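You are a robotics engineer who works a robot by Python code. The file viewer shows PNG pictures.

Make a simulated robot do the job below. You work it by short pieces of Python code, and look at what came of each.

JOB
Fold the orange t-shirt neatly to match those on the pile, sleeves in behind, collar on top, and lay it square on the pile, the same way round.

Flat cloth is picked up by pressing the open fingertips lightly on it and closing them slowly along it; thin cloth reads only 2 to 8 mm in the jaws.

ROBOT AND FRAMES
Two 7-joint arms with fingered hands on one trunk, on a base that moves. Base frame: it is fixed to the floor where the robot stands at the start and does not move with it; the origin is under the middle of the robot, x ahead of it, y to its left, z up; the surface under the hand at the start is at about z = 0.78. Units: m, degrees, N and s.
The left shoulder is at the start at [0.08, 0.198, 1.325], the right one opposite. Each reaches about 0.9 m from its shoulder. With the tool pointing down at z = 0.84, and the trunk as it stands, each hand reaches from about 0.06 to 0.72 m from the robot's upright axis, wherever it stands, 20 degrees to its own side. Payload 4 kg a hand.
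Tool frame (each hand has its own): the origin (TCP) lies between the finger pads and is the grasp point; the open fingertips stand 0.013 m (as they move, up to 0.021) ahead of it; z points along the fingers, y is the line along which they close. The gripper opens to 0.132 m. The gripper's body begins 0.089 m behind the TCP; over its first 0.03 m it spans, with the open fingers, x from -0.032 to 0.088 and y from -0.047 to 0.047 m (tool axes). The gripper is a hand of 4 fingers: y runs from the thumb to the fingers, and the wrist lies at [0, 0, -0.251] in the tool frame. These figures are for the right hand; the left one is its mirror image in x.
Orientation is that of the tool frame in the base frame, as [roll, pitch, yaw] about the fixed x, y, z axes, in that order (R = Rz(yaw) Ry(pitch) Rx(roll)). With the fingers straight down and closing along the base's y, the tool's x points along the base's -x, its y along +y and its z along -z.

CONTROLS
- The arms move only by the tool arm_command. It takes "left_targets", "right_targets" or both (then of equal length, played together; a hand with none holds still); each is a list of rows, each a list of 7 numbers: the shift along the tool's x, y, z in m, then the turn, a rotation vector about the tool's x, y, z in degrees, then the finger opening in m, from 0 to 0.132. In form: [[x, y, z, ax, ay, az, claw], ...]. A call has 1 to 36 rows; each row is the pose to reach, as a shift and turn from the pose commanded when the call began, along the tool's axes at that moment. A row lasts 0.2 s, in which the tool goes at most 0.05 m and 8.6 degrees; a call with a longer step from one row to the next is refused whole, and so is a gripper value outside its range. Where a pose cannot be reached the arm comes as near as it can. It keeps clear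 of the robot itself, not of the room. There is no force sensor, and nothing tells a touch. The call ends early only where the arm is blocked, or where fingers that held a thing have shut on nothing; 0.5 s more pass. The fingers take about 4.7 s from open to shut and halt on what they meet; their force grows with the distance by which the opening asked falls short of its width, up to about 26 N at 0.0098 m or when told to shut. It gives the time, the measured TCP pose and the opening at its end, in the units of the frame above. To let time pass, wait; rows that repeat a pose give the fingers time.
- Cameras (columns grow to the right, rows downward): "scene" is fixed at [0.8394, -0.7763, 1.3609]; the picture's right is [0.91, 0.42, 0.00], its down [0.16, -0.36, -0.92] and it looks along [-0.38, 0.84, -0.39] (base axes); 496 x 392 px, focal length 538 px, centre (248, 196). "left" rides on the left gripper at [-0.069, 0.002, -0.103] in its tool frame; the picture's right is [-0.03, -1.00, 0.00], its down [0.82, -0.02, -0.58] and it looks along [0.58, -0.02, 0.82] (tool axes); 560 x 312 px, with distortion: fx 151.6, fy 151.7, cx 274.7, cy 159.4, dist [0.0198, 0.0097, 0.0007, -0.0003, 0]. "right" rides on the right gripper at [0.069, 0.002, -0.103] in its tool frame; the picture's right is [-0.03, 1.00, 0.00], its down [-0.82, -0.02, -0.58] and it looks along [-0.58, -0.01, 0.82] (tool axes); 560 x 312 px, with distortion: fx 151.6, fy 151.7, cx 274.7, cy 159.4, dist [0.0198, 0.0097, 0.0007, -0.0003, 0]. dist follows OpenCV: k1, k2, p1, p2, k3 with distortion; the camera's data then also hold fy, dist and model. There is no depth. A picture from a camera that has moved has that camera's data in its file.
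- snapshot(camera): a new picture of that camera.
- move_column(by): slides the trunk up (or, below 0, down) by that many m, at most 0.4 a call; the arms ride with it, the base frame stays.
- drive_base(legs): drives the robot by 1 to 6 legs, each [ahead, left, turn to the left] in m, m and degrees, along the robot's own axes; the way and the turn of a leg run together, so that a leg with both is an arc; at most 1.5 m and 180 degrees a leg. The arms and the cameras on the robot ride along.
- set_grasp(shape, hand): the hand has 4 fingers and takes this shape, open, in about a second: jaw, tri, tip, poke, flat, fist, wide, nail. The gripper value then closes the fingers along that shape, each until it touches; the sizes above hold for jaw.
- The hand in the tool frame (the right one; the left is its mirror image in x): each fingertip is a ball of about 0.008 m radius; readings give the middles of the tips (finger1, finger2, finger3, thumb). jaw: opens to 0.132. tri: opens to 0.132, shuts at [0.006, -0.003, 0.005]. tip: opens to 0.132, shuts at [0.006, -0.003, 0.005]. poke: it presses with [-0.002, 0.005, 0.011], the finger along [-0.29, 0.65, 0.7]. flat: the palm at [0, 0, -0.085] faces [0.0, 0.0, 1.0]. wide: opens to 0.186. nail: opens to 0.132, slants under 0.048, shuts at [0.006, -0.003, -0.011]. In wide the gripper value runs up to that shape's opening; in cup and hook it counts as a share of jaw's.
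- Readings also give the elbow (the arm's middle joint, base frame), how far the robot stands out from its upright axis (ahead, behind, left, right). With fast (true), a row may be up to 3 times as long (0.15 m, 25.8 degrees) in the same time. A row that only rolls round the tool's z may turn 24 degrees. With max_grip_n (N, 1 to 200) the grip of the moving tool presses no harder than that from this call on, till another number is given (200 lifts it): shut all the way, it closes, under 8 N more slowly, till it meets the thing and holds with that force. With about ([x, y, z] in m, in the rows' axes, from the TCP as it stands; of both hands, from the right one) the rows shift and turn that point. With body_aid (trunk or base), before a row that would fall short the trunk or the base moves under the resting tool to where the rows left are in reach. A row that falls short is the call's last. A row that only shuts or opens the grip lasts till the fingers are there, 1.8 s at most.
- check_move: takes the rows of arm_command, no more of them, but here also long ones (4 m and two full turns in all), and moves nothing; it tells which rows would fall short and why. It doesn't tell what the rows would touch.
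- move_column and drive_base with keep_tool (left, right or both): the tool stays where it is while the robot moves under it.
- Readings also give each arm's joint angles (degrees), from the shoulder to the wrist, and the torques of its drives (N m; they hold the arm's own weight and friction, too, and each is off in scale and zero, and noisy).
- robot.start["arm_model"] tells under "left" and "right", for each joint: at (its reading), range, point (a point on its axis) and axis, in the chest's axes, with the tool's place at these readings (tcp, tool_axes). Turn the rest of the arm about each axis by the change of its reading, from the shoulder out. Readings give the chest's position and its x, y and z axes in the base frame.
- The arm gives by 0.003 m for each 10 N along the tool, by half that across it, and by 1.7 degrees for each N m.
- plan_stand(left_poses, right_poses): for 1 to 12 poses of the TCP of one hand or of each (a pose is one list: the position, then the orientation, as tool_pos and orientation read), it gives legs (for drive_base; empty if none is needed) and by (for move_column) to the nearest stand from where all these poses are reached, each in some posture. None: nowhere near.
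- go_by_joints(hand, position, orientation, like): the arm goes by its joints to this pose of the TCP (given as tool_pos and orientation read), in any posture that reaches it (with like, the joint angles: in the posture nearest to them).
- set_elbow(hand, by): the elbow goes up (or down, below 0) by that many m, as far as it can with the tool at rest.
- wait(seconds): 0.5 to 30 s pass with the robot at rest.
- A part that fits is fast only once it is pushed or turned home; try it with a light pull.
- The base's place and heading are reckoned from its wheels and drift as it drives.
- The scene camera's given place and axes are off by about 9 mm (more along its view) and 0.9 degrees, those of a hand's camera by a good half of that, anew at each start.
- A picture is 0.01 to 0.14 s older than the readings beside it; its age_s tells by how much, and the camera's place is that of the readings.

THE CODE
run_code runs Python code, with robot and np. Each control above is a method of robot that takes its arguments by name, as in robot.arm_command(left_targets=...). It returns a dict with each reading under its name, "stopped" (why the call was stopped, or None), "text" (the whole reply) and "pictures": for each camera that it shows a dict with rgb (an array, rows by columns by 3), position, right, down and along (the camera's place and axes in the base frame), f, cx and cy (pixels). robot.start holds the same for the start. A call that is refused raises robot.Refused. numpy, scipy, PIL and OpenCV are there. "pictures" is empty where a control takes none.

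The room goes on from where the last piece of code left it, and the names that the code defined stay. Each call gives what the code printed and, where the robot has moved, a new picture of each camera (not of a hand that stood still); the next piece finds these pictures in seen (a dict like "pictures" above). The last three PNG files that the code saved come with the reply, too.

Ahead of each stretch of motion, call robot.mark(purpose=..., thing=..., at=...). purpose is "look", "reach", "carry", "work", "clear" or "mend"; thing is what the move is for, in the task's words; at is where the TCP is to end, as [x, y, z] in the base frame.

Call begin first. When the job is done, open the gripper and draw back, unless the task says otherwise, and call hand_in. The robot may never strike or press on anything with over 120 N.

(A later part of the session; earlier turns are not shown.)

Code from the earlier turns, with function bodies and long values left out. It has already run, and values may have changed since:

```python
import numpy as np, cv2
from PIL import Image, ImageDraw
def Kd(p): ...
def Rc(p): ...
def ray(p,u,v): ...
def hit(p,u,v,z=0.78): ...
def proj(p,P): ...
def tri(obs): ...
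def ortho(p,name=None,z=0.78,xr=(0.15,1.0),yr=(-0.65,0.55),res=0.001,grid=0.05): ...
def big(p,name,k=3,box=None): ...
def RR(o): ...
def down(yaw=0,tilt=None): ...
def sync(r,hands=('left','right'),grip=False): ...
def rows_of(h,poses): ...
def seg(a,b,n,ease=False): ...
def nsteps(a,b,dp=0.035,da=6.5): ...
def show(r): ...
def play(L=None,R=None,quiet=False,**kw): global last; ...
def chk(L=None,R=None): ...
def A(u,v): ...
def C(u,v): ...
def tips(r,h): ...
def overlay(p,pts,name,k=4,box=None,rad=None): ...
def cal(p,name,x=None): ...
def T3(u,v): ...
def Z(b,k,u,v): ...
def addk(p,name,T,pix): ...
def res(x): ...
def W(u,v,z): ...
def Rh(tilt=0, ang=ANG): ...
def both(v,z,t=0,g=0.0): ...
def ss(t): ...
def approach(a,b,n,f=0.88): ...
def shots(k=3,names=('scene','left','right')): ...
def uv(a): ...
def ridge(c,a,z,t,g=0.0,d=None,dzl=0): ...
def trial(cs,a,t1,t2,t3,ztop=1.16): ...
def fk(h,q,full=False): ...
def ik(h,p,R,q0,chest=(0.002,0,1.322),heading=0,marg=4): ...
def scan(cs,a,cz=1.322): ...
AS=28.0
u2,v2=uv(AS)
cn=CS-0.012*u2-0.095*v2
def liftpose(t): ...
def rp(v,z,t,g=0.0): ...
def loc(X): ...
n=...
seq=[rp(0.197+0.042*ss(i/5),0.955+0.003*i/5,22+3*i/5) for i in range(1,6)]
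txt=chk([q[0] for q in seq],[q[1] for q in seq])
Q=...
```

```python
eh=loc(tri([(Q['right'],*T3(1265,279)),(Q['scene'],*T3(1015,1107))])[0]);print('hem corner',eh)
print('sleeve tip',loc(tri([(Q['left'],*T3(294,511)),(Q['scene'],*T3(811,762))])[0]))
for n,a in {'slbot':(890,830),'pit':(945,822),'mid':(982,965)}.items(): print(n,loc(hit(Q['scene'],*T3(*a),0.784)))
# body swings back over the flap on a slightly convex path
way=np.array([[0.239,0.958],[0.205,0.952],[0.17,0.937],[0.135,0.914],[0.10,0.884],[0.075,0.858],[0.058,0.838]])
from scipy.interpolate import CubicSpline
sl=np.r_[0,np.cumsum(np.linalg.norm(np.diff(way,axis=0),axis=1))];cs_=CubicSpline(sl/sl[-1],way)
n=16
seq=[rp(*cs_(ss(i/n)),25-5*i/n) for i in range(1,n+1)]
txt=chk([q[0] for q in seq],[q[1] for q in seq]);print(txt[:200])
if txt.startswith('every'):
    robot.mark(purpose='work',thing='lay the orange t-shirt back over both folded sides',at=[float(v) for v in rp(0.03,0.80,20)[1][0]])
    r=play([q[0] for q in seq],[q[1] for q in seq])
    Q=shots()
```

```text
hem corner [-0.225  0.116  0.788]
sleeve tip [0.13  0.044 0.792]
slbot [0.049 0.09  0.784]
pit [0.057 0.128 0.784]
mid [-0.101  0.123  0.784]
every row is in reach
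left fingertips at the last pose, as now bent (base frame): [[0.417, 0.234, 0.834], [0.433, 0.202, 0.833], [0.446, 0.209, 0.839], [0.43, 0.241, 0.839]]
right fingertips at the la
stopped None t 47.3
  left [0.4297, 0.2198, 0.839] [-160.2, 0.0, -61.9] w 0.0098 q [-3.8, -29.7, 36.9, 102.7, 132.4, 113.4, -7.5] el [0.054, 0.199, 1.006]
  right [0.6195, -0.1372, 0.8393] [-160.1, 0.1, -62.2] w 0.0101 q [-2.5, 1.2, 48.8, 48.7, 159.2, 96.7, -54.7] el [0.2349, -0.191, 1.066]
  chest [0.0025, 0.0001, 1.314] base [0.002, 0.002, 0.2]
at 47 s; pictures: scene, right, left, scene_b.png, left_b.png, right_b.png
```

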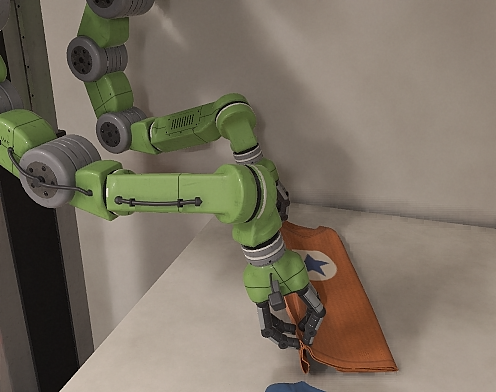

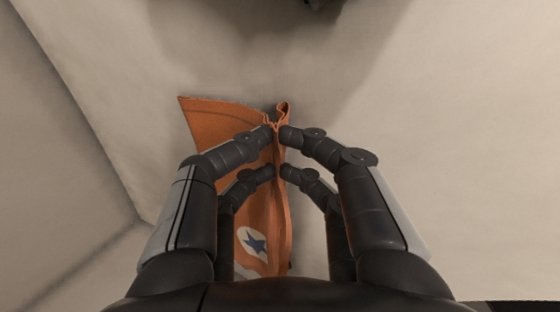

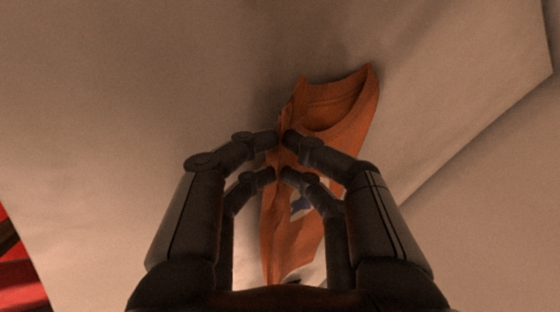

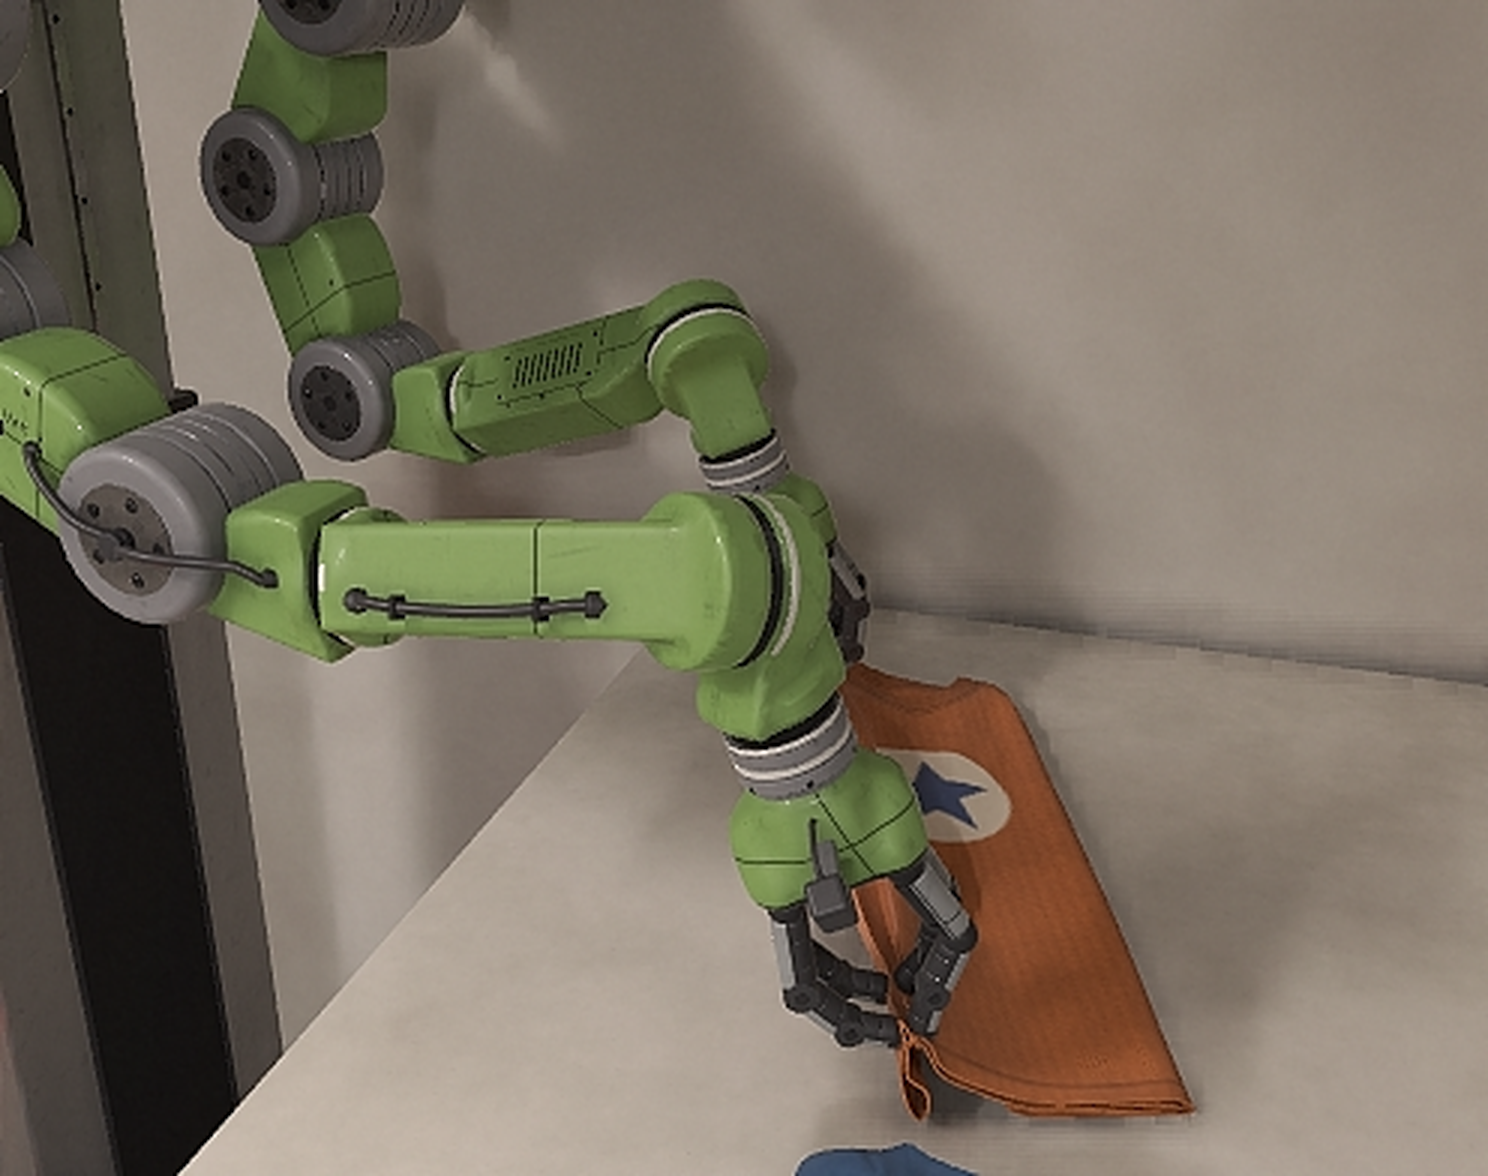

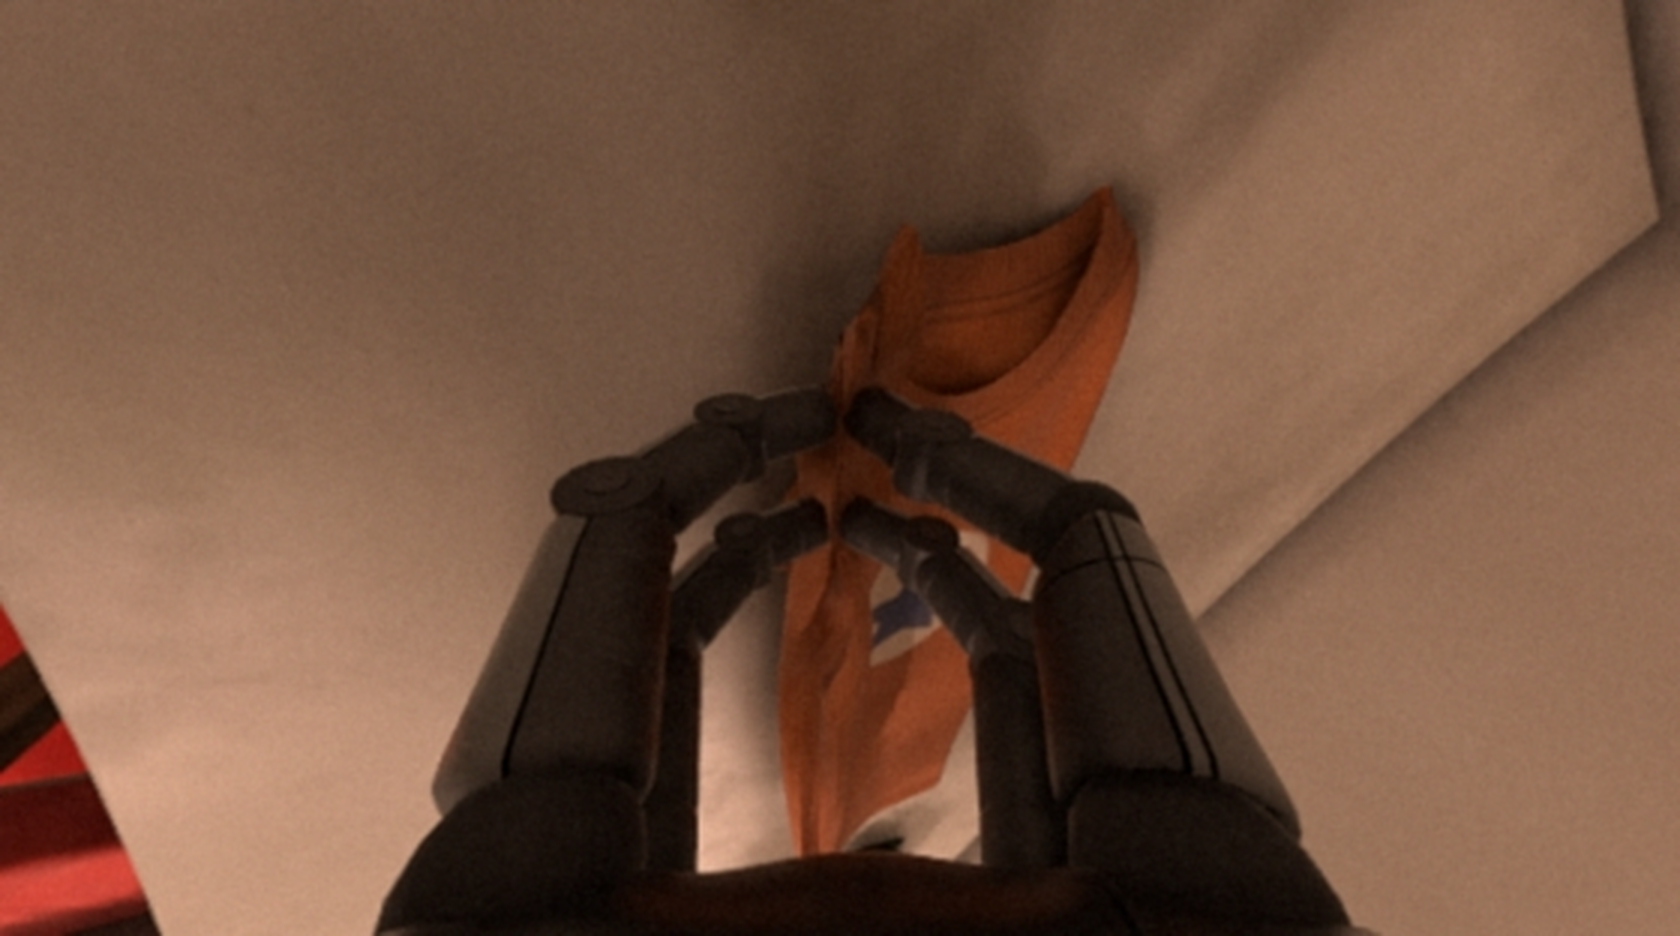

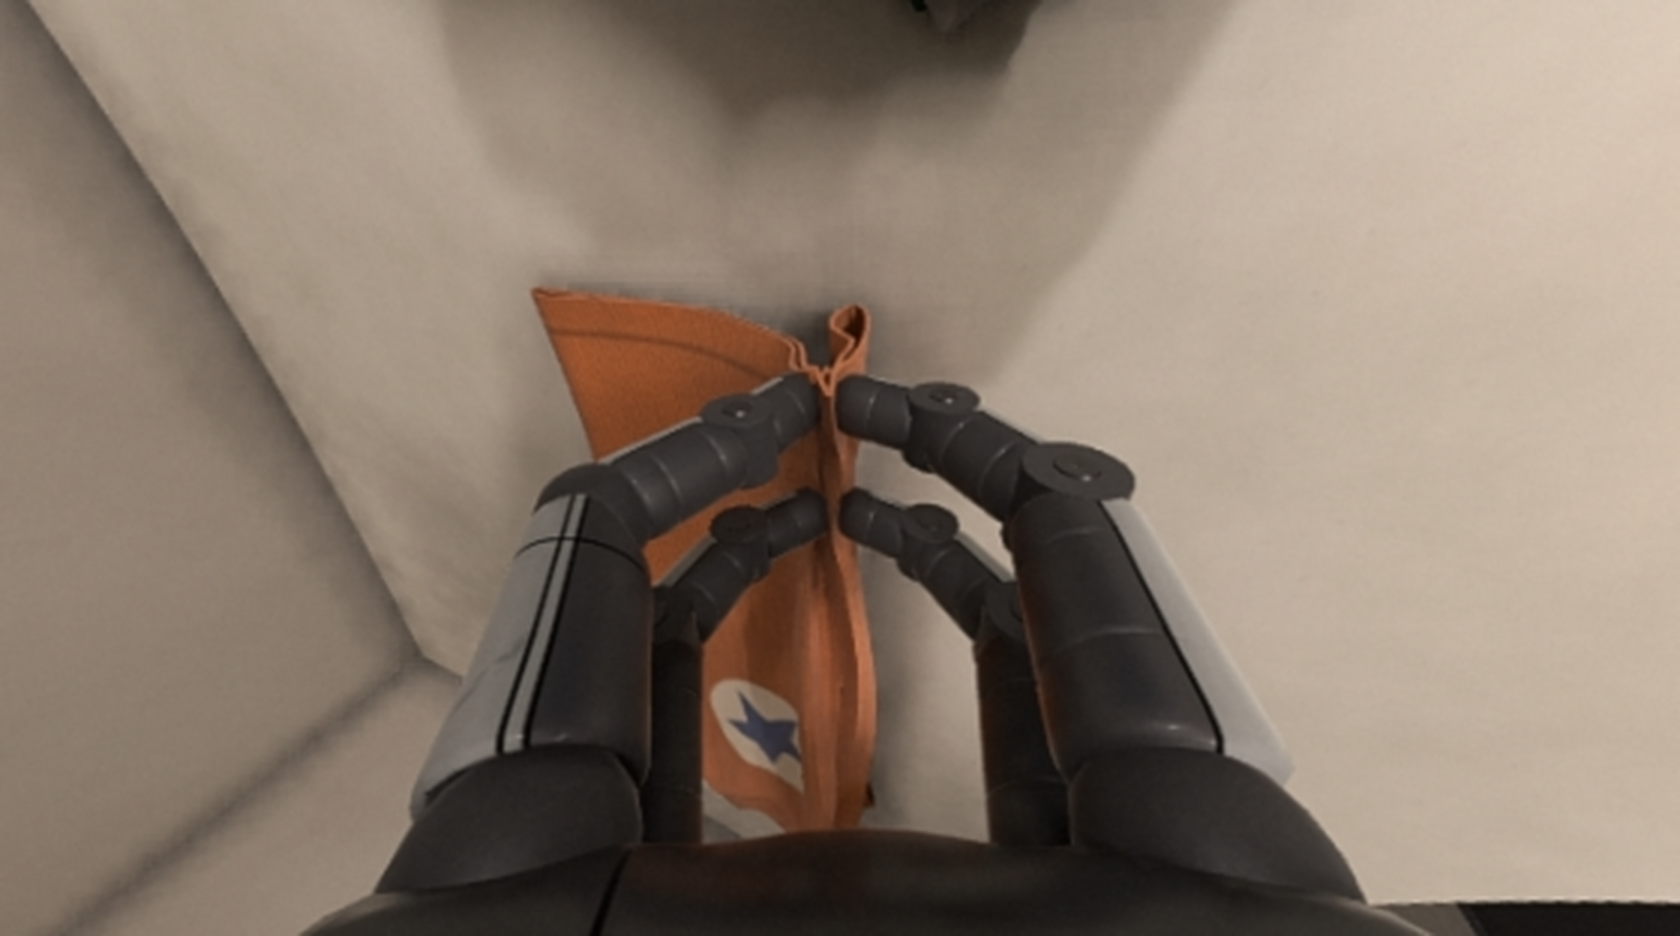

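```python
print('far fold hem',loc(tri([(Q['right'],*T3(531,291)),(Q['scene'],*T3(1194,1108))])[0]))
print('near flap bottom',loc(tri([(Q['right'],*T3(855,307)),(Q['scene'],*T3(921,1119))])[0]))
print('far collar tip',loc(tri([(Q['left'],*T3(1108,187)),(Q['scene'],*T3(960,678))])[0]))
for n,a in {'f1':(1120,945),'f2':(1060,815),'f3':(1010,700),'edge':(1010,1110)}.items(): print(n,loc(hit(Q['scene'],*T3(*a),0.792)))
print('star',loc(hit(Q['scene'],*T3(943,795),0.803)))
big(Q['scene'],'a.png',9,(275,320,410,385))
```

```text
far fold hem [-0.229  0.209  0.787]
near flap bottom [-0.233  0.066  0.79 ]
far collar tip [0.268 0.177 0.787]
f1 [-0.098  0.205  0.792]
f2 [0.048 0.204 0.792]
f3 [0.215 0.205 0.792]
edge [-0.232  0.112  0.792]
star [0.06  0.127 0.803]
at 47 s; pictures: a.png
```

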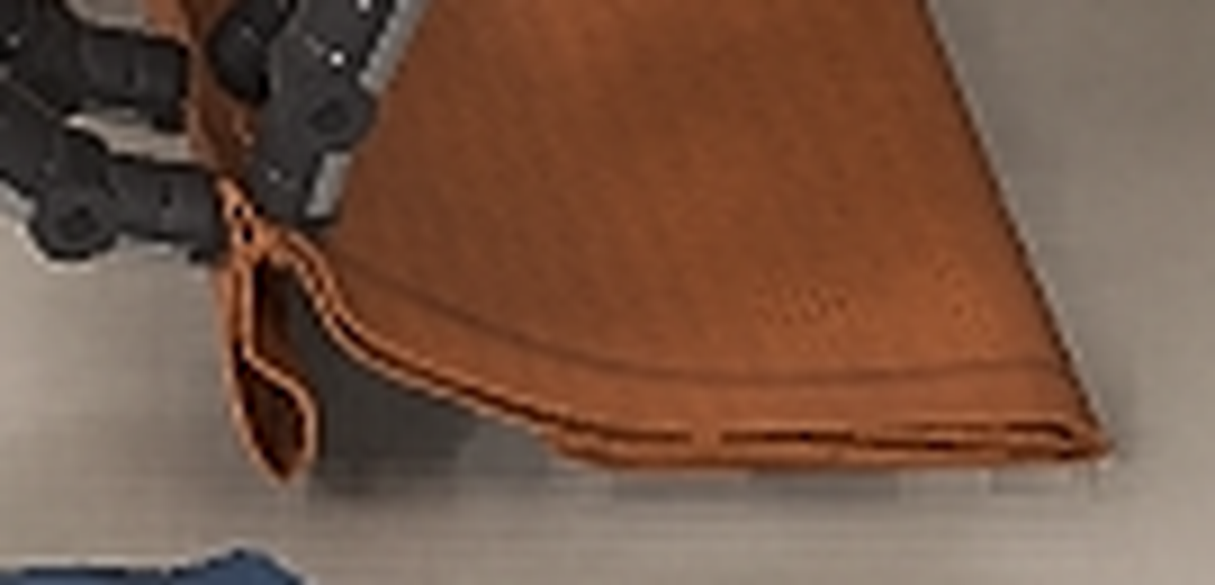

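```python
way=[(0.052,0.834),(0.045,0.828),(0.039,0.820),(0.034,0.812),(0.030,0.806),(0.027,0.8025)]
seq=[rp(v,z,20+2*i/5) for i,(v,z) in enumerate(way)]
txt=chk([q[0] for q in seq],[q[1] for q in seq]);print(txt[:300])
if txt.startswith('every'):
    r=play([q[0] for q in seq],[q[1] for q in seq])
    Q=shots()
    big(Q['scene'],'scene_b.png',7,(240,190,420,392))
```

```text
every row is in reach
left fingertips at the last pose, as now bent (base frame): [[0.389, 0.219, 0.798], [0.406, 0.187, 0.797], [0.419, 0.194, 0.803], [0.402, 0.226, 0.803]]
right fingertips at the last pose, as now bent (base frame): [[0.596, -0.169, 0.799], [0.578, -0.138, 0.798], [0.591, -0.131,
stopped None t 49.0
  left [0.4024, 0.2052, 0.8033] [-158.2, 0.1, -61.9] w 0.0098 q [-8.7, -33.2, 30.7, 105.4, 134.9, 102.9, 3.8] el [0.017, 0.207, 1.004]
  right [0.5919, -0.1514, 0.8038] [-158.1, 0.1, -62.0] w 0.0101 q [-0.2, -6.0, 47.5, 53.8, 163.6, 90.5, -55.4] el [0.201, -0.197, 1.045]
  chest [0.0017, 0.0, 1.314] base [0.002, 0.002, 0.2]
at 49 s; pictures: scene, right, left, left_b.png, right_b.png, scene_b.png
```

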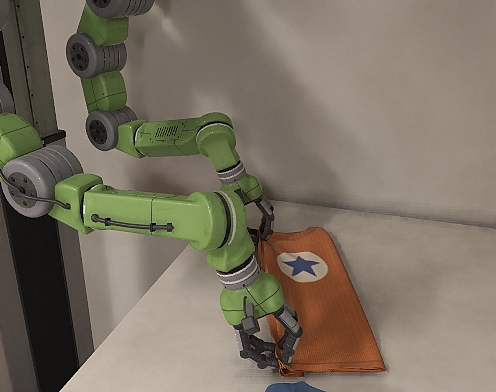

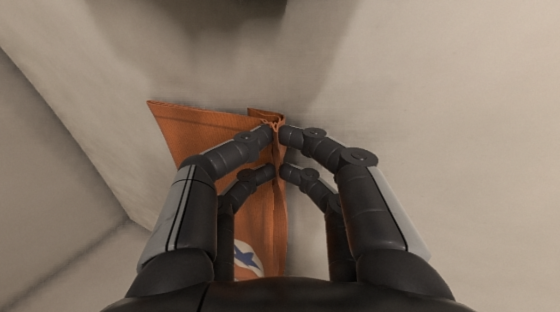

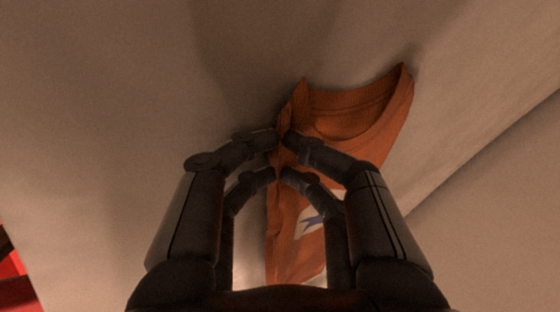

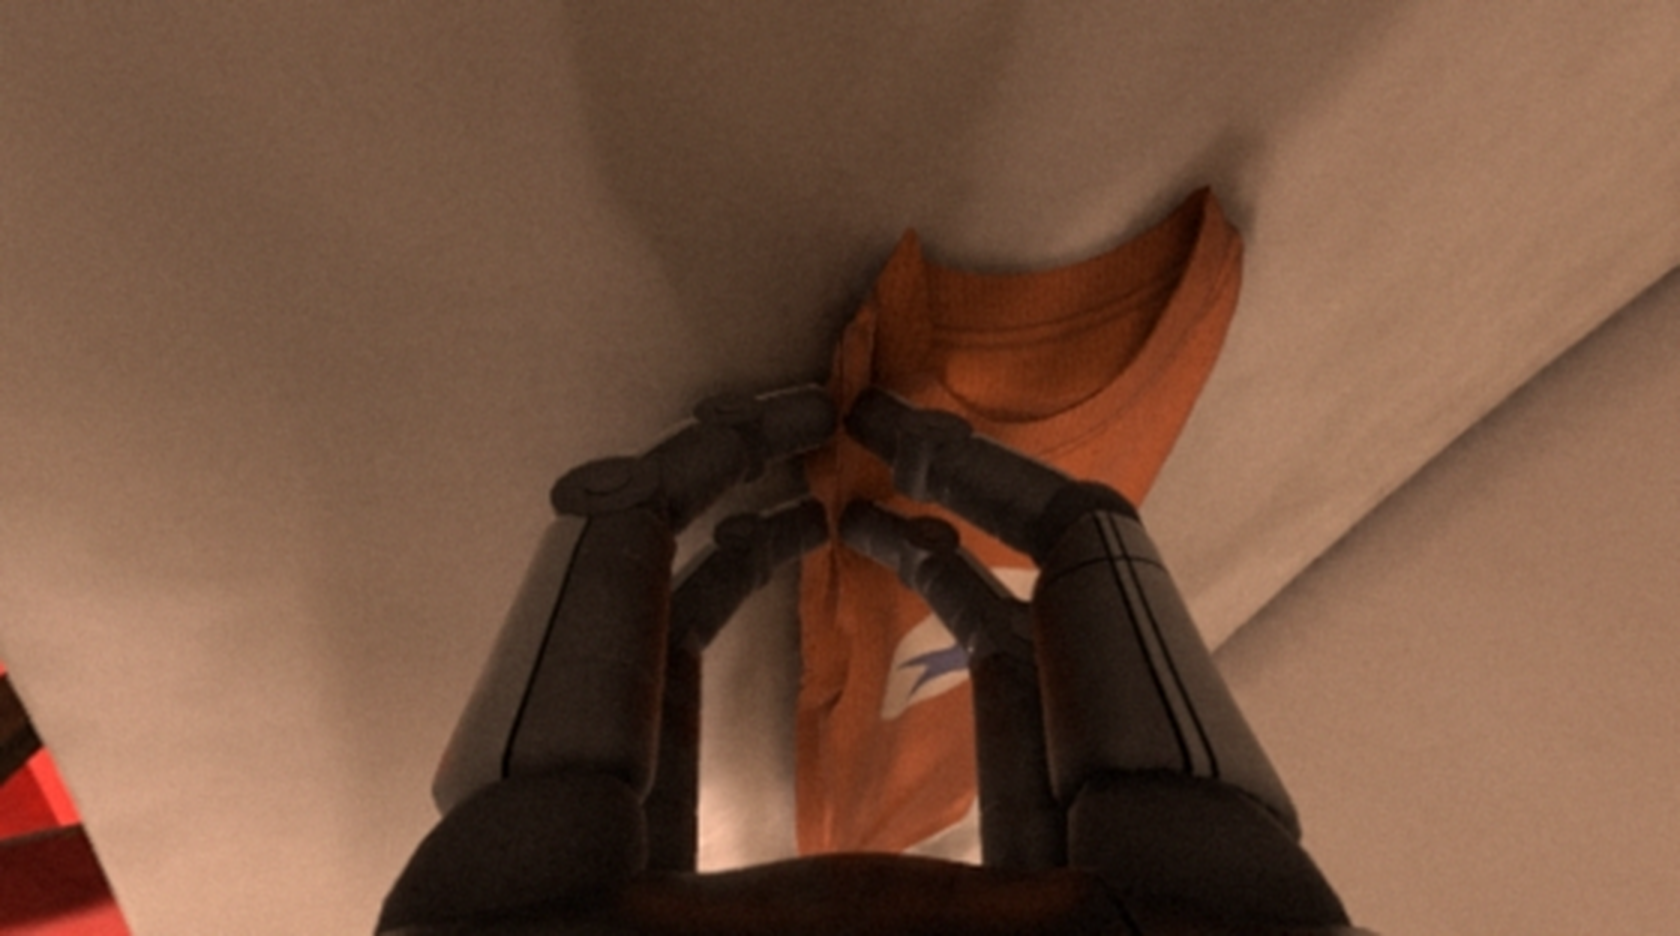

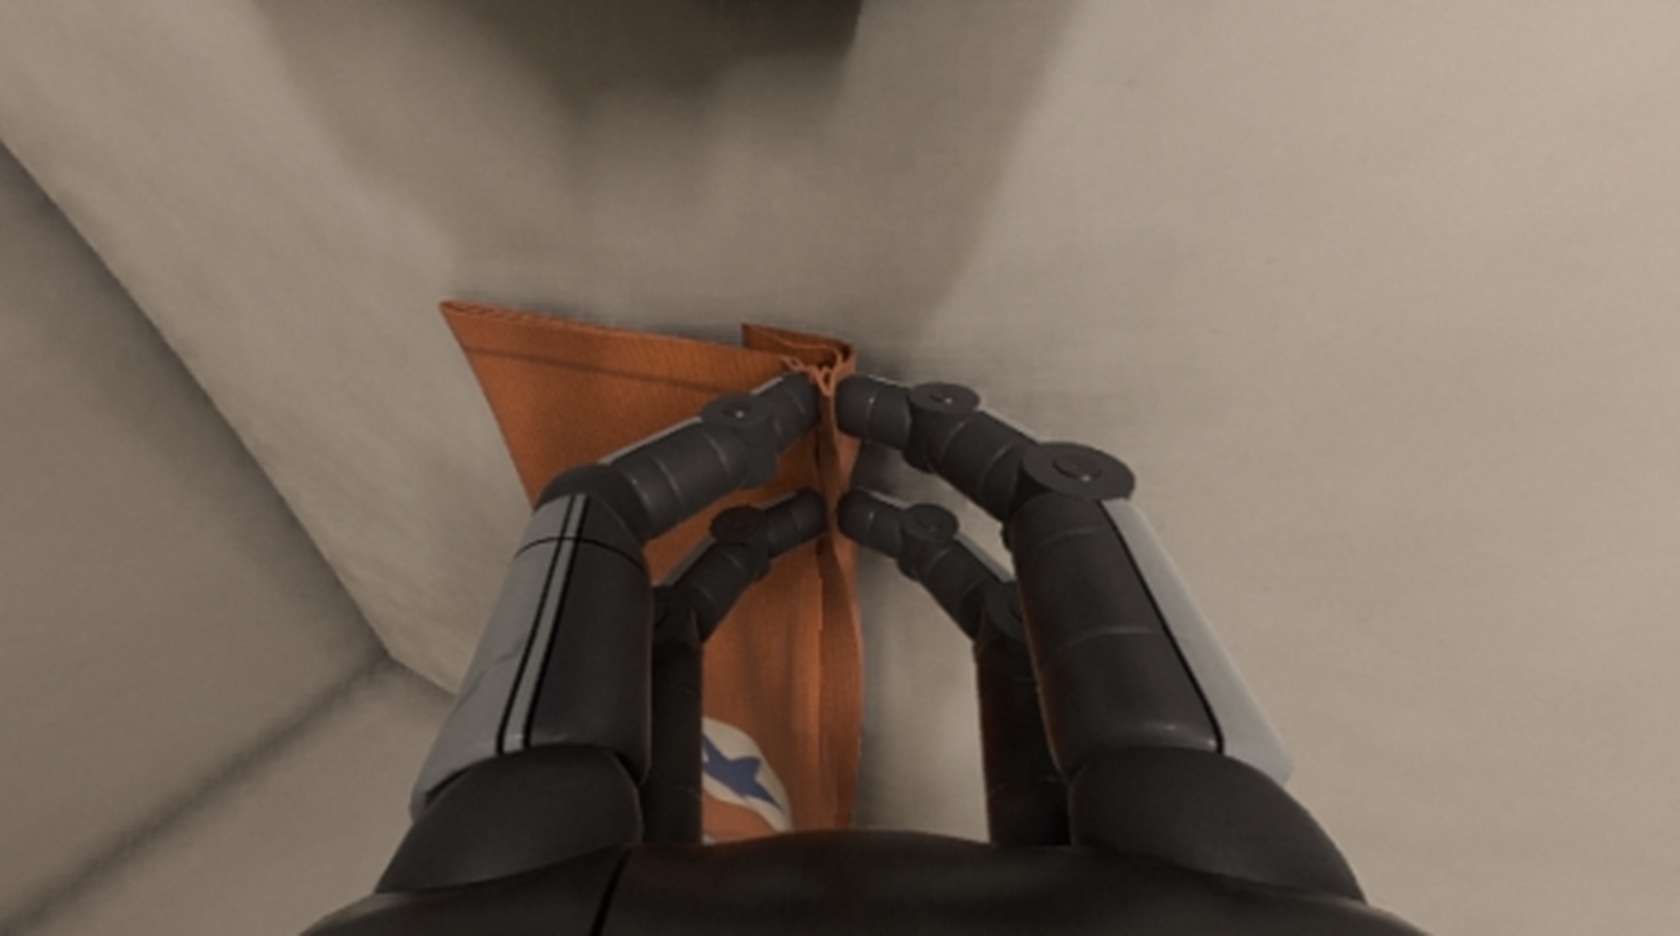

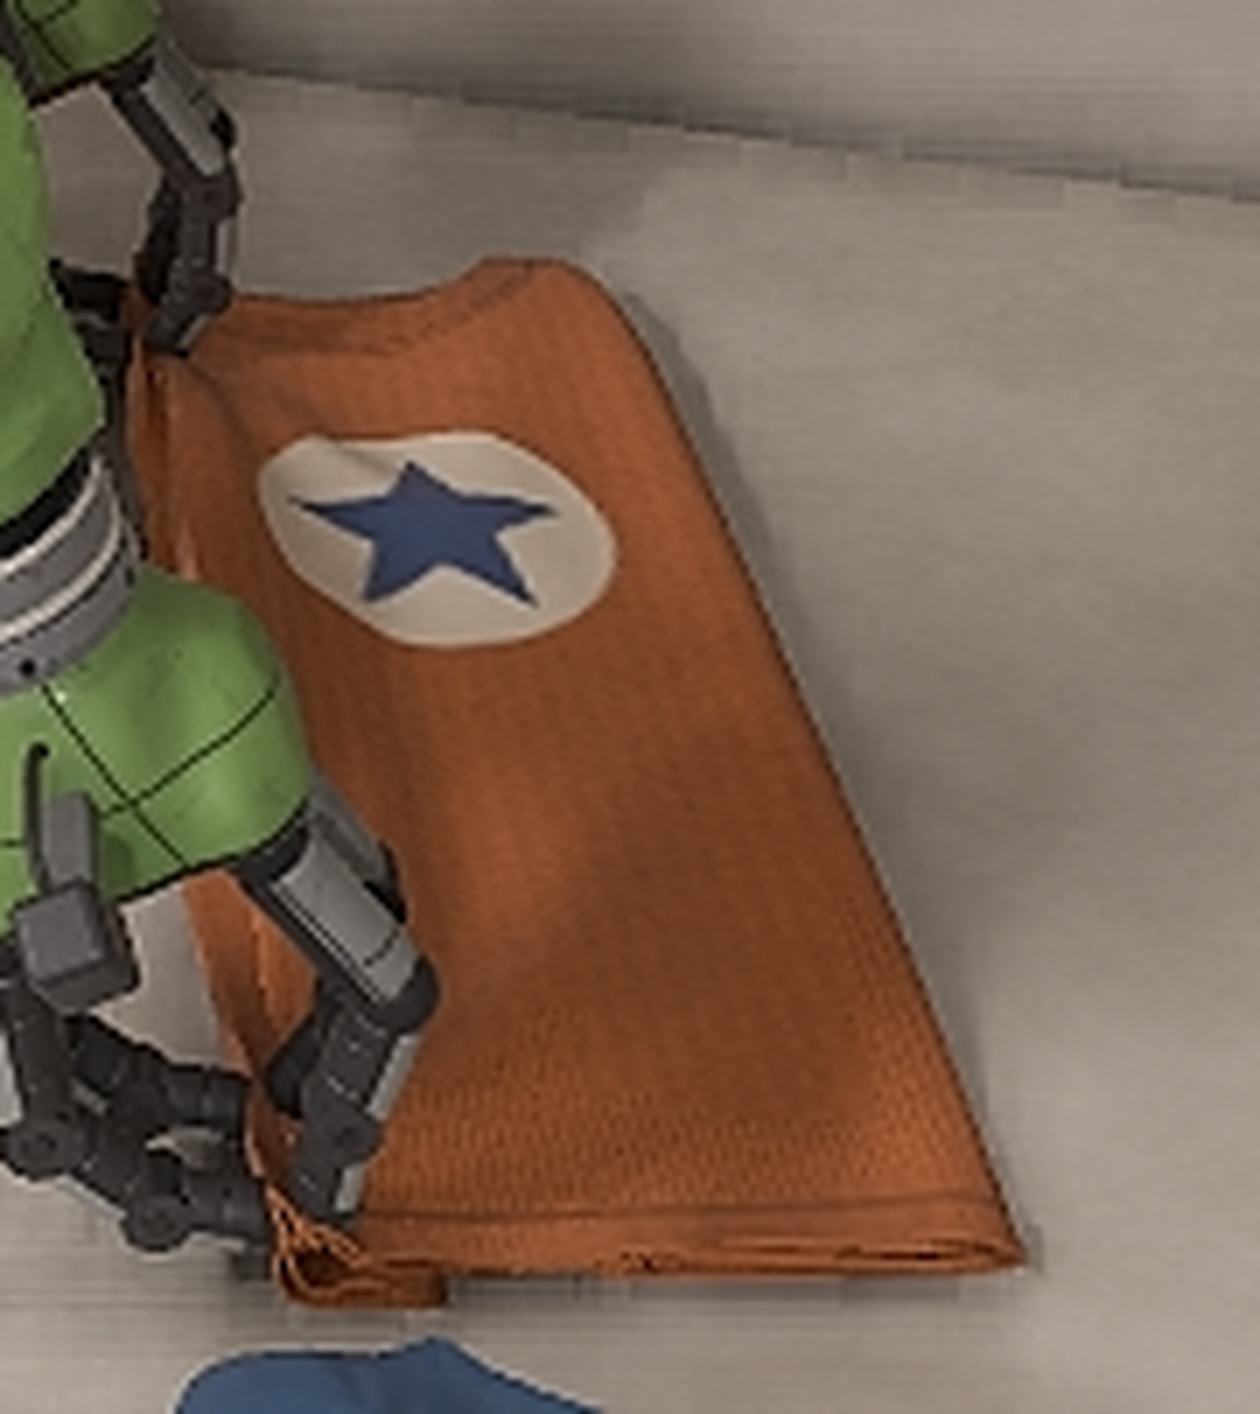

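```python
way=[(0.026,0.803,22,0.012),(0.023,0.8035,21,0.018),(0.019,0.804,19,0.024),(0.013,0.805,17,0.030),(0.003,0.806,15,0.035),(-0.010,0.807,13,0.040),(-0.023,0.810,11,0.045),(-0.034,0.820,9,0.05),(-0.038,0.84,6,0.055),(-0.036,0.865,3,0.06),(-0.03,0.885,0,0.06)]
seq=[rp(*w) for w in way]
txt=chk([q[0] for q in seq],[q[1] for q in seq]);print(txt[:300])
if txt.startswith('every'):
    robot.mark(purpose='clear',thing='orange t-shirt, near fold',at=[float(v) for v in seq[-1][1][0]])
    r=play([q[0] for q in seq],[q[1] for q in seq])
    Q=shots()
    big(Q['scene'],'scene_b.png',7,(230,190,420,392))
```

```text
every row is in reach
left fingertips at the last pose, as now bent (base frame): [[0.337, 0.192, 0.883], [0.354, 0.16, 0.882], [0.368, 0.167, 0.882], [0.351, 0.199, 0.882]]
right fingertips at the last pose, as now bent (base frame): [[0.545, -0.197, 0.883], [0.527, -0.165, 0.883], [0.54, -0.158, 0
stopped None t 52.5
  left [0.3518, 0.1792, 0.8853] [-179.7, -0.2, -61.9] w 0.0595 q [-3.9, -41.9, 61.0, 95.6, 116.5, 152.0, -31.5] el [0.057, 0.199, 1.042]
  right [0.5417, -0.1782, 0.8844] [-179.8, 0.0, -62.1] w 0.0588 q [-2.4, -3.6, 65.5, 41.8, 133.0, 130.1, -72.6] el [0.235, -0.191, 1.099]
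  chest [0.002, 0.0, 1.314] base [0.002, 0.002, 0.2]
at 53 s; pictures: scene, right, left, left_b.png, right_b.png, scene_b.png
```

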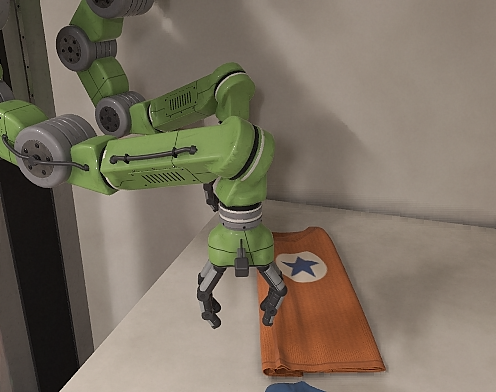

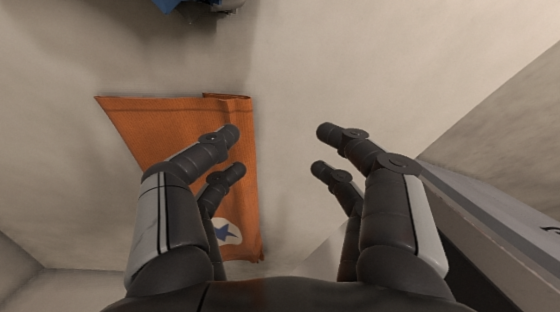

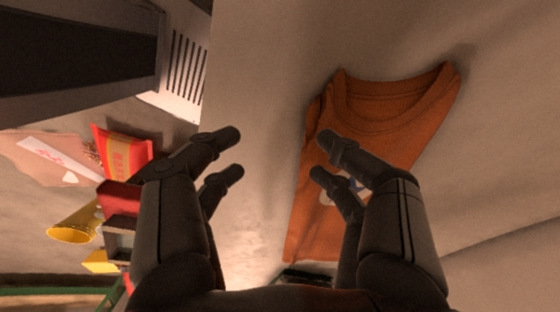

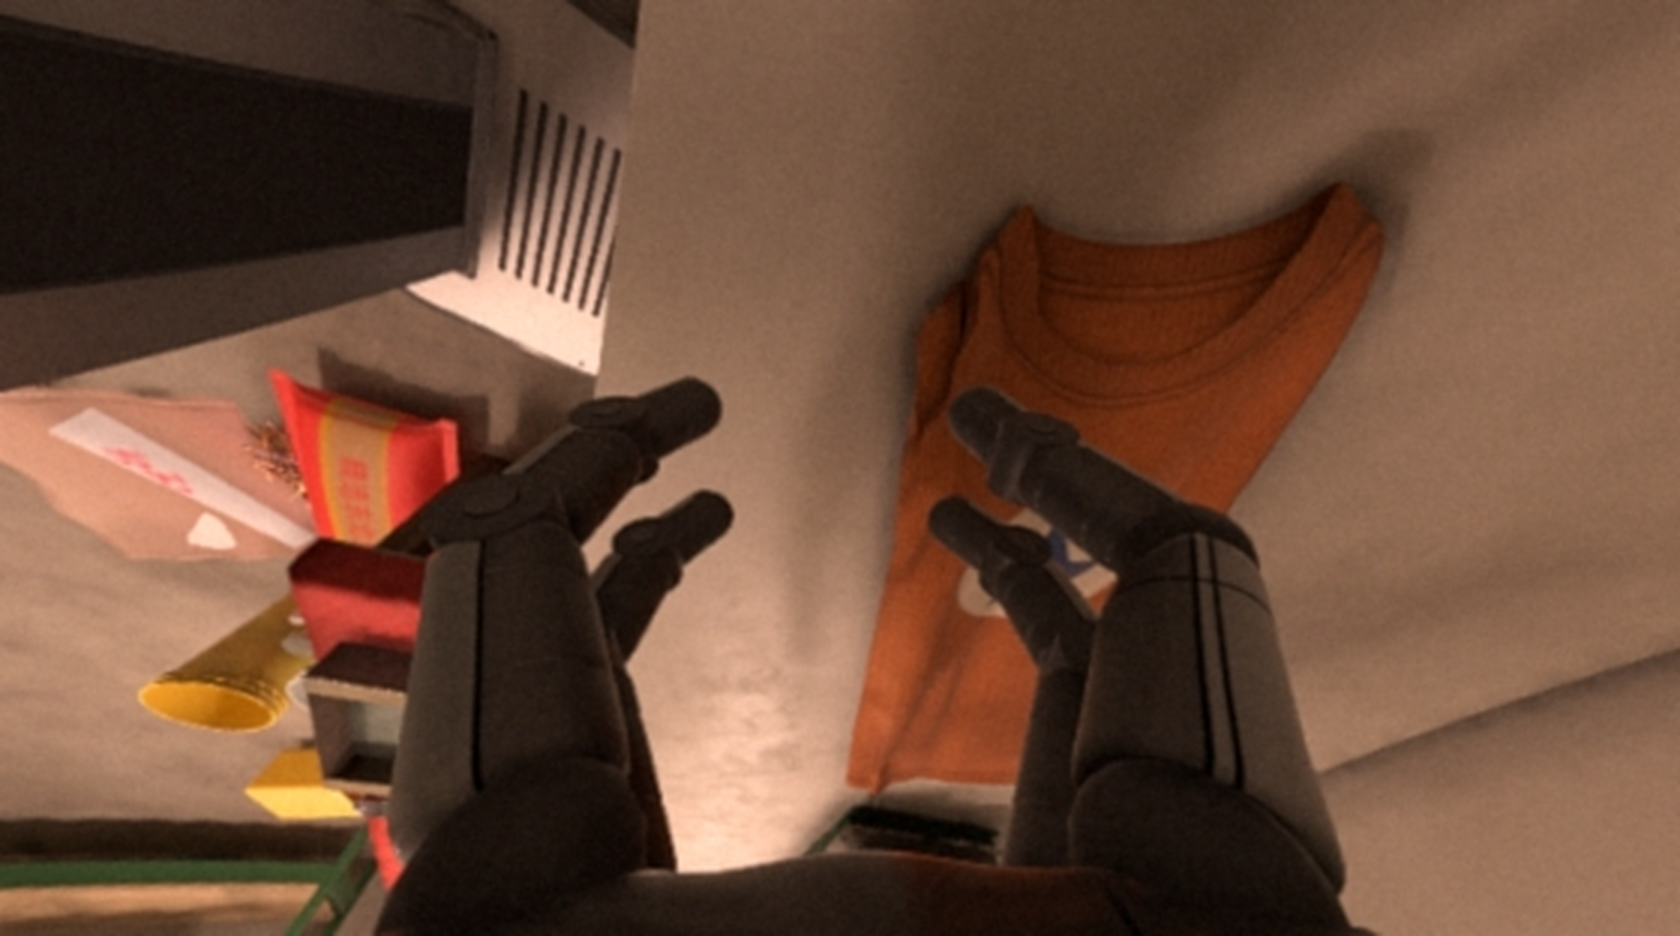

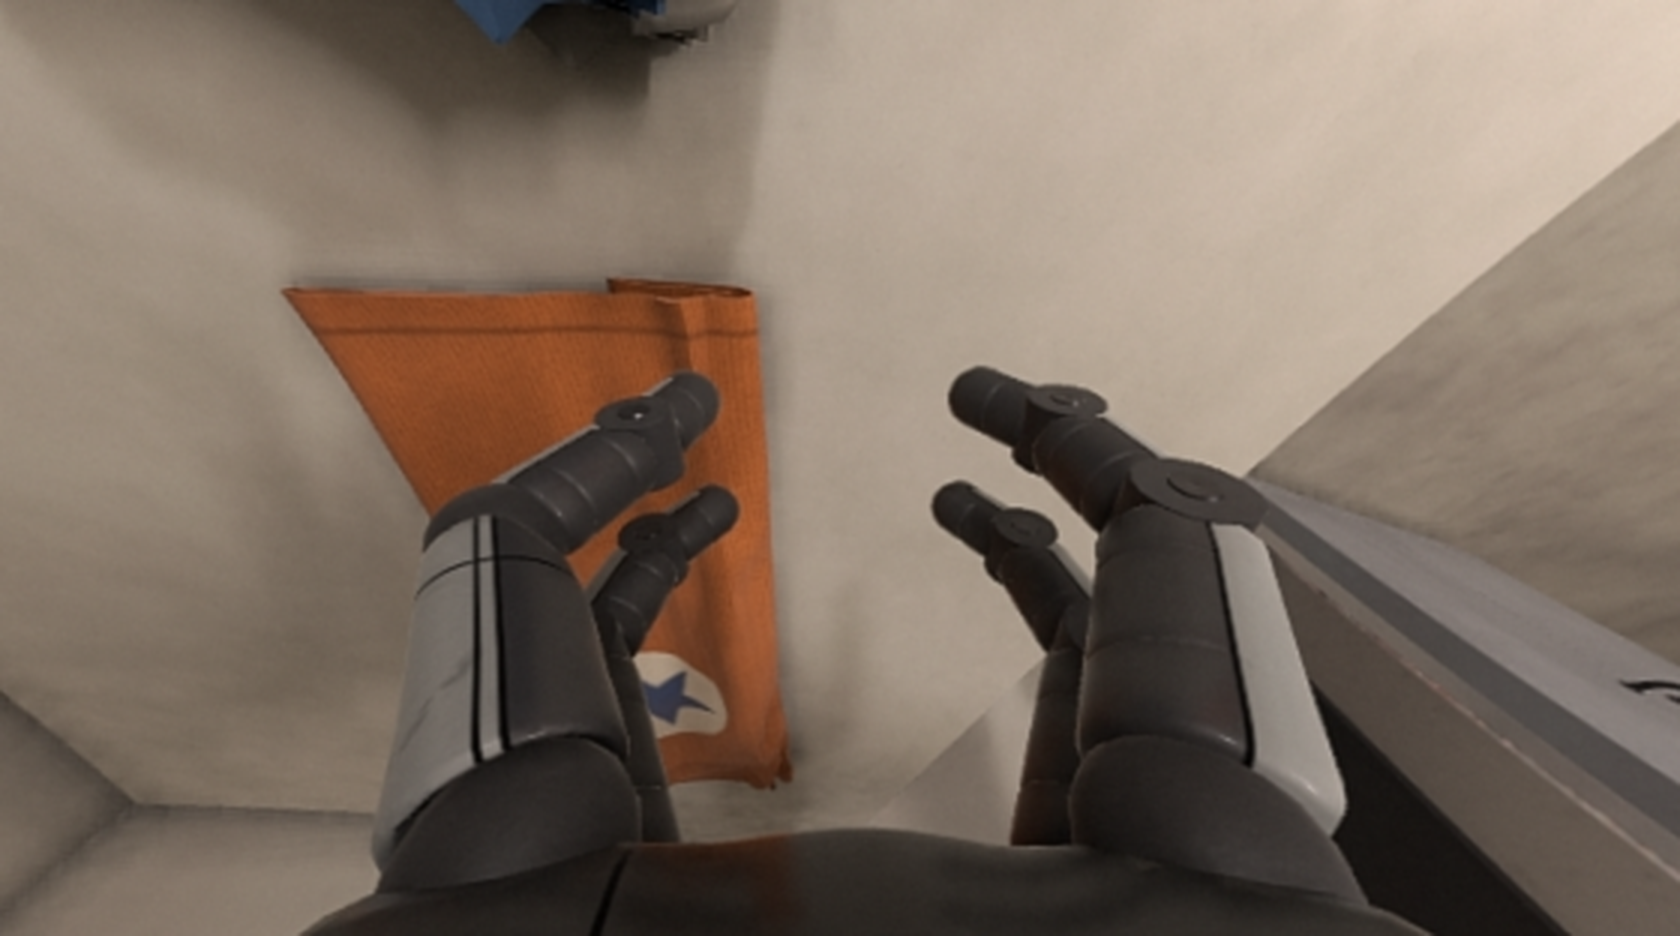

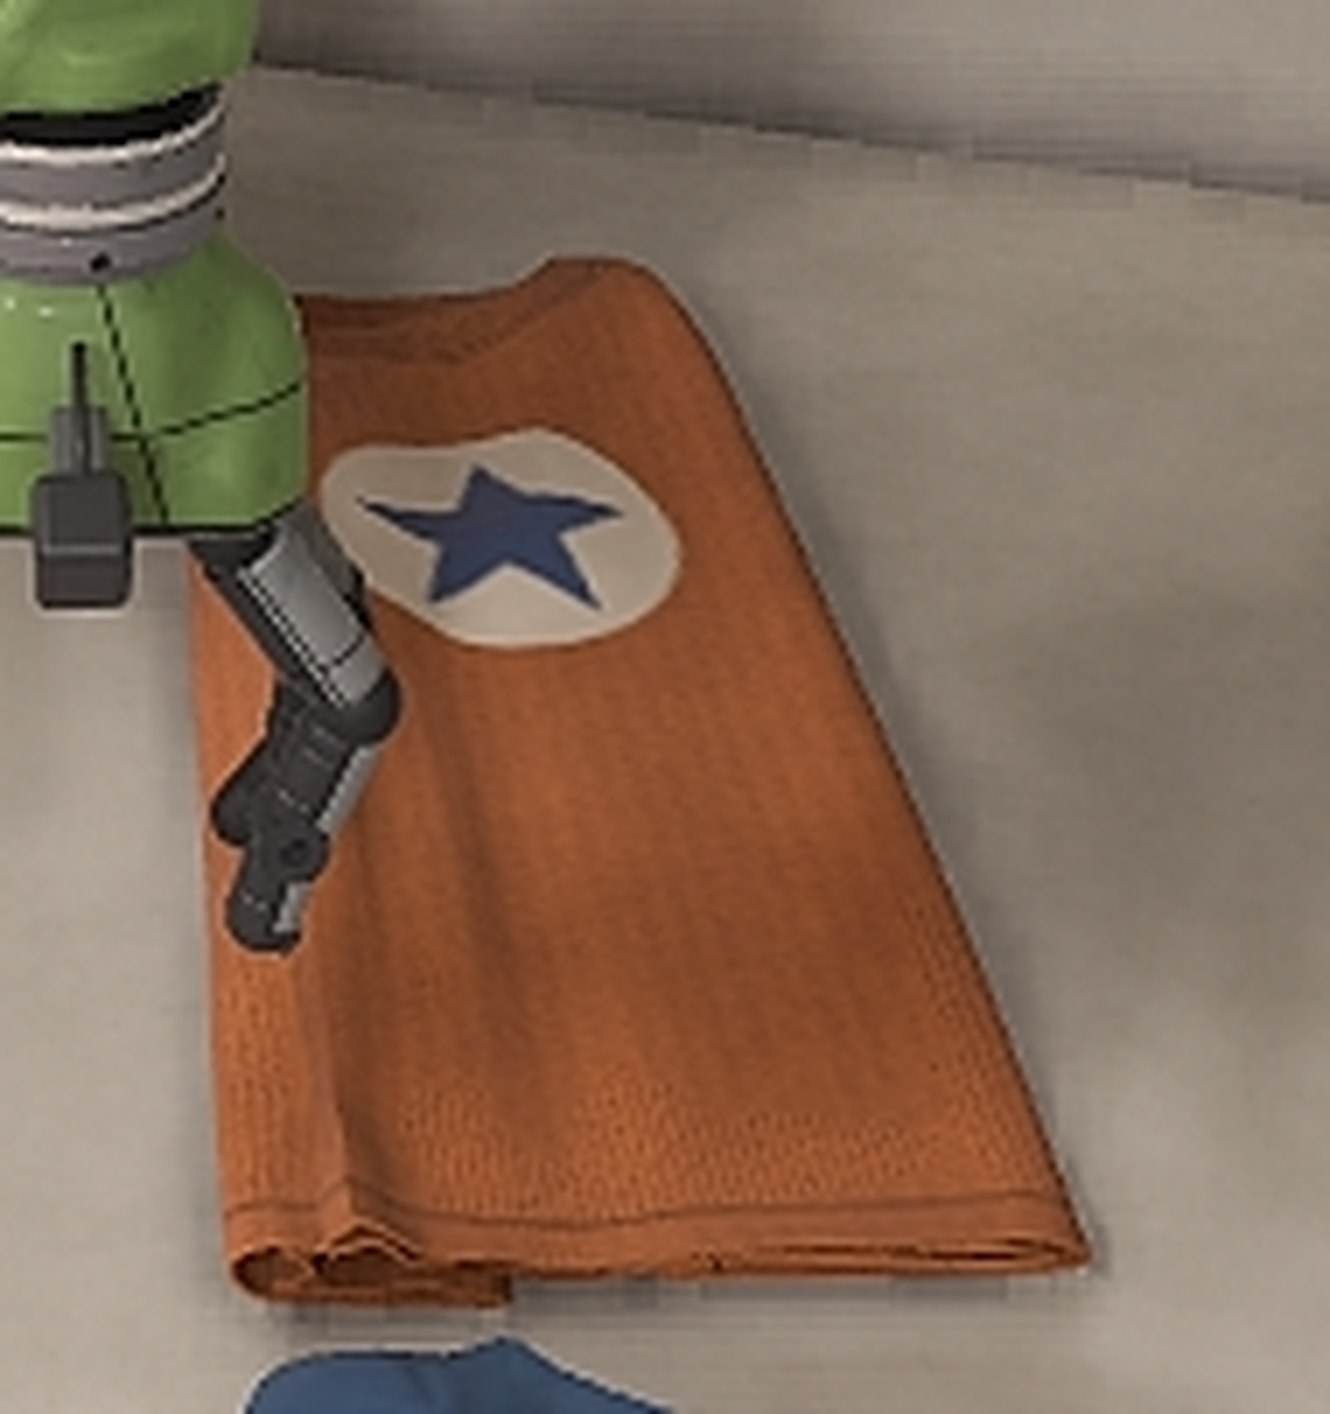

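```python
def orthoF(p,o,u,v,z,ur,vr,res=0.0006,grid=0.05):
    us=np.arange(ur[1],ur[0],-res);vs=np.arange(vr[0],vr[1],res)
    Vv,Uu=np.meshgrid(vs,us)
    P=np.array([o[0],o[1],z])+Uu.reshape(-1,1)*u+Vv.reshape(-1,1)*v
    m=proj(p,P).astype(np.float32)
    im=cv2.remap(p['rgb'],m[:,0].reshape(Uu.shape),m[:,1].reshape(Uu.shape),cv2.INTER_CUBIC)
    I=Image.fromarray(im);Dr=ImageDraw.Draw(I,'RGBA')
    for a in np.arange(np.ceil(ur[0]/grid)*grid,ur[1],grid):
        y=(ur[1]-a)/res;Dr.line([(0,y),(I.width,y)],fill=(0,255,255,80));Dr.text((2,y),f'{a:.2f}',fill=(255,255,0,255))
    for a in np.arange(np.ceil(vr[0]/grid)*grid,vr[1],grid):
        x=(a-vr[0])/res;Dr.line([(x,0),(x,I.height)],fill=(0,255,255,80));Dr.text((x+2,2),f'{a:.2f}',fill=(255,255,0,255))
    return I
def side(ims,name):
    I=Image.new('RGB',(sum(i.width for i in ims),max(i.height for i in ims)));x=0
    for i in ims: I.paste(i,(x,0));x+=i.width
    I.save(name)
side([orthoF(Q[n],cn,u2,v2,0.79,(-0.28,0.31),(-0.06,0.24)) for n in ('scene','left','right')],'a.png')
ortho(Q['left'],'b.png',z=0.0,xr=(-0.9,0.5),yr=(-1.3,0.4),res=0.002,grid=0.1)
Q3=Q
def Z7(u,v): return Z((230,190),7,u,v)
print('hem far',loc(tri([(Q['right'],*T3(283,290)),(Q['scene'],*Z7(1088,1258))])[0]))
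print('hem near',loc(tri([(Q['right'],*T3(753,293)),(Q['scene'],*Z7(230,1265))])[0]))
print('collar far',loc(tri([(Q['left'],*T3(1340,183)),(Q['scene'],*Z7(550,260))])[0]))
```

```text
hem far [-0.23   0.189  0.788]
hem near [-0.229 -0.001  0.794]
collar far [0.269 0.15  0.786]
at 53 s; pictures: a.png, b.png
```

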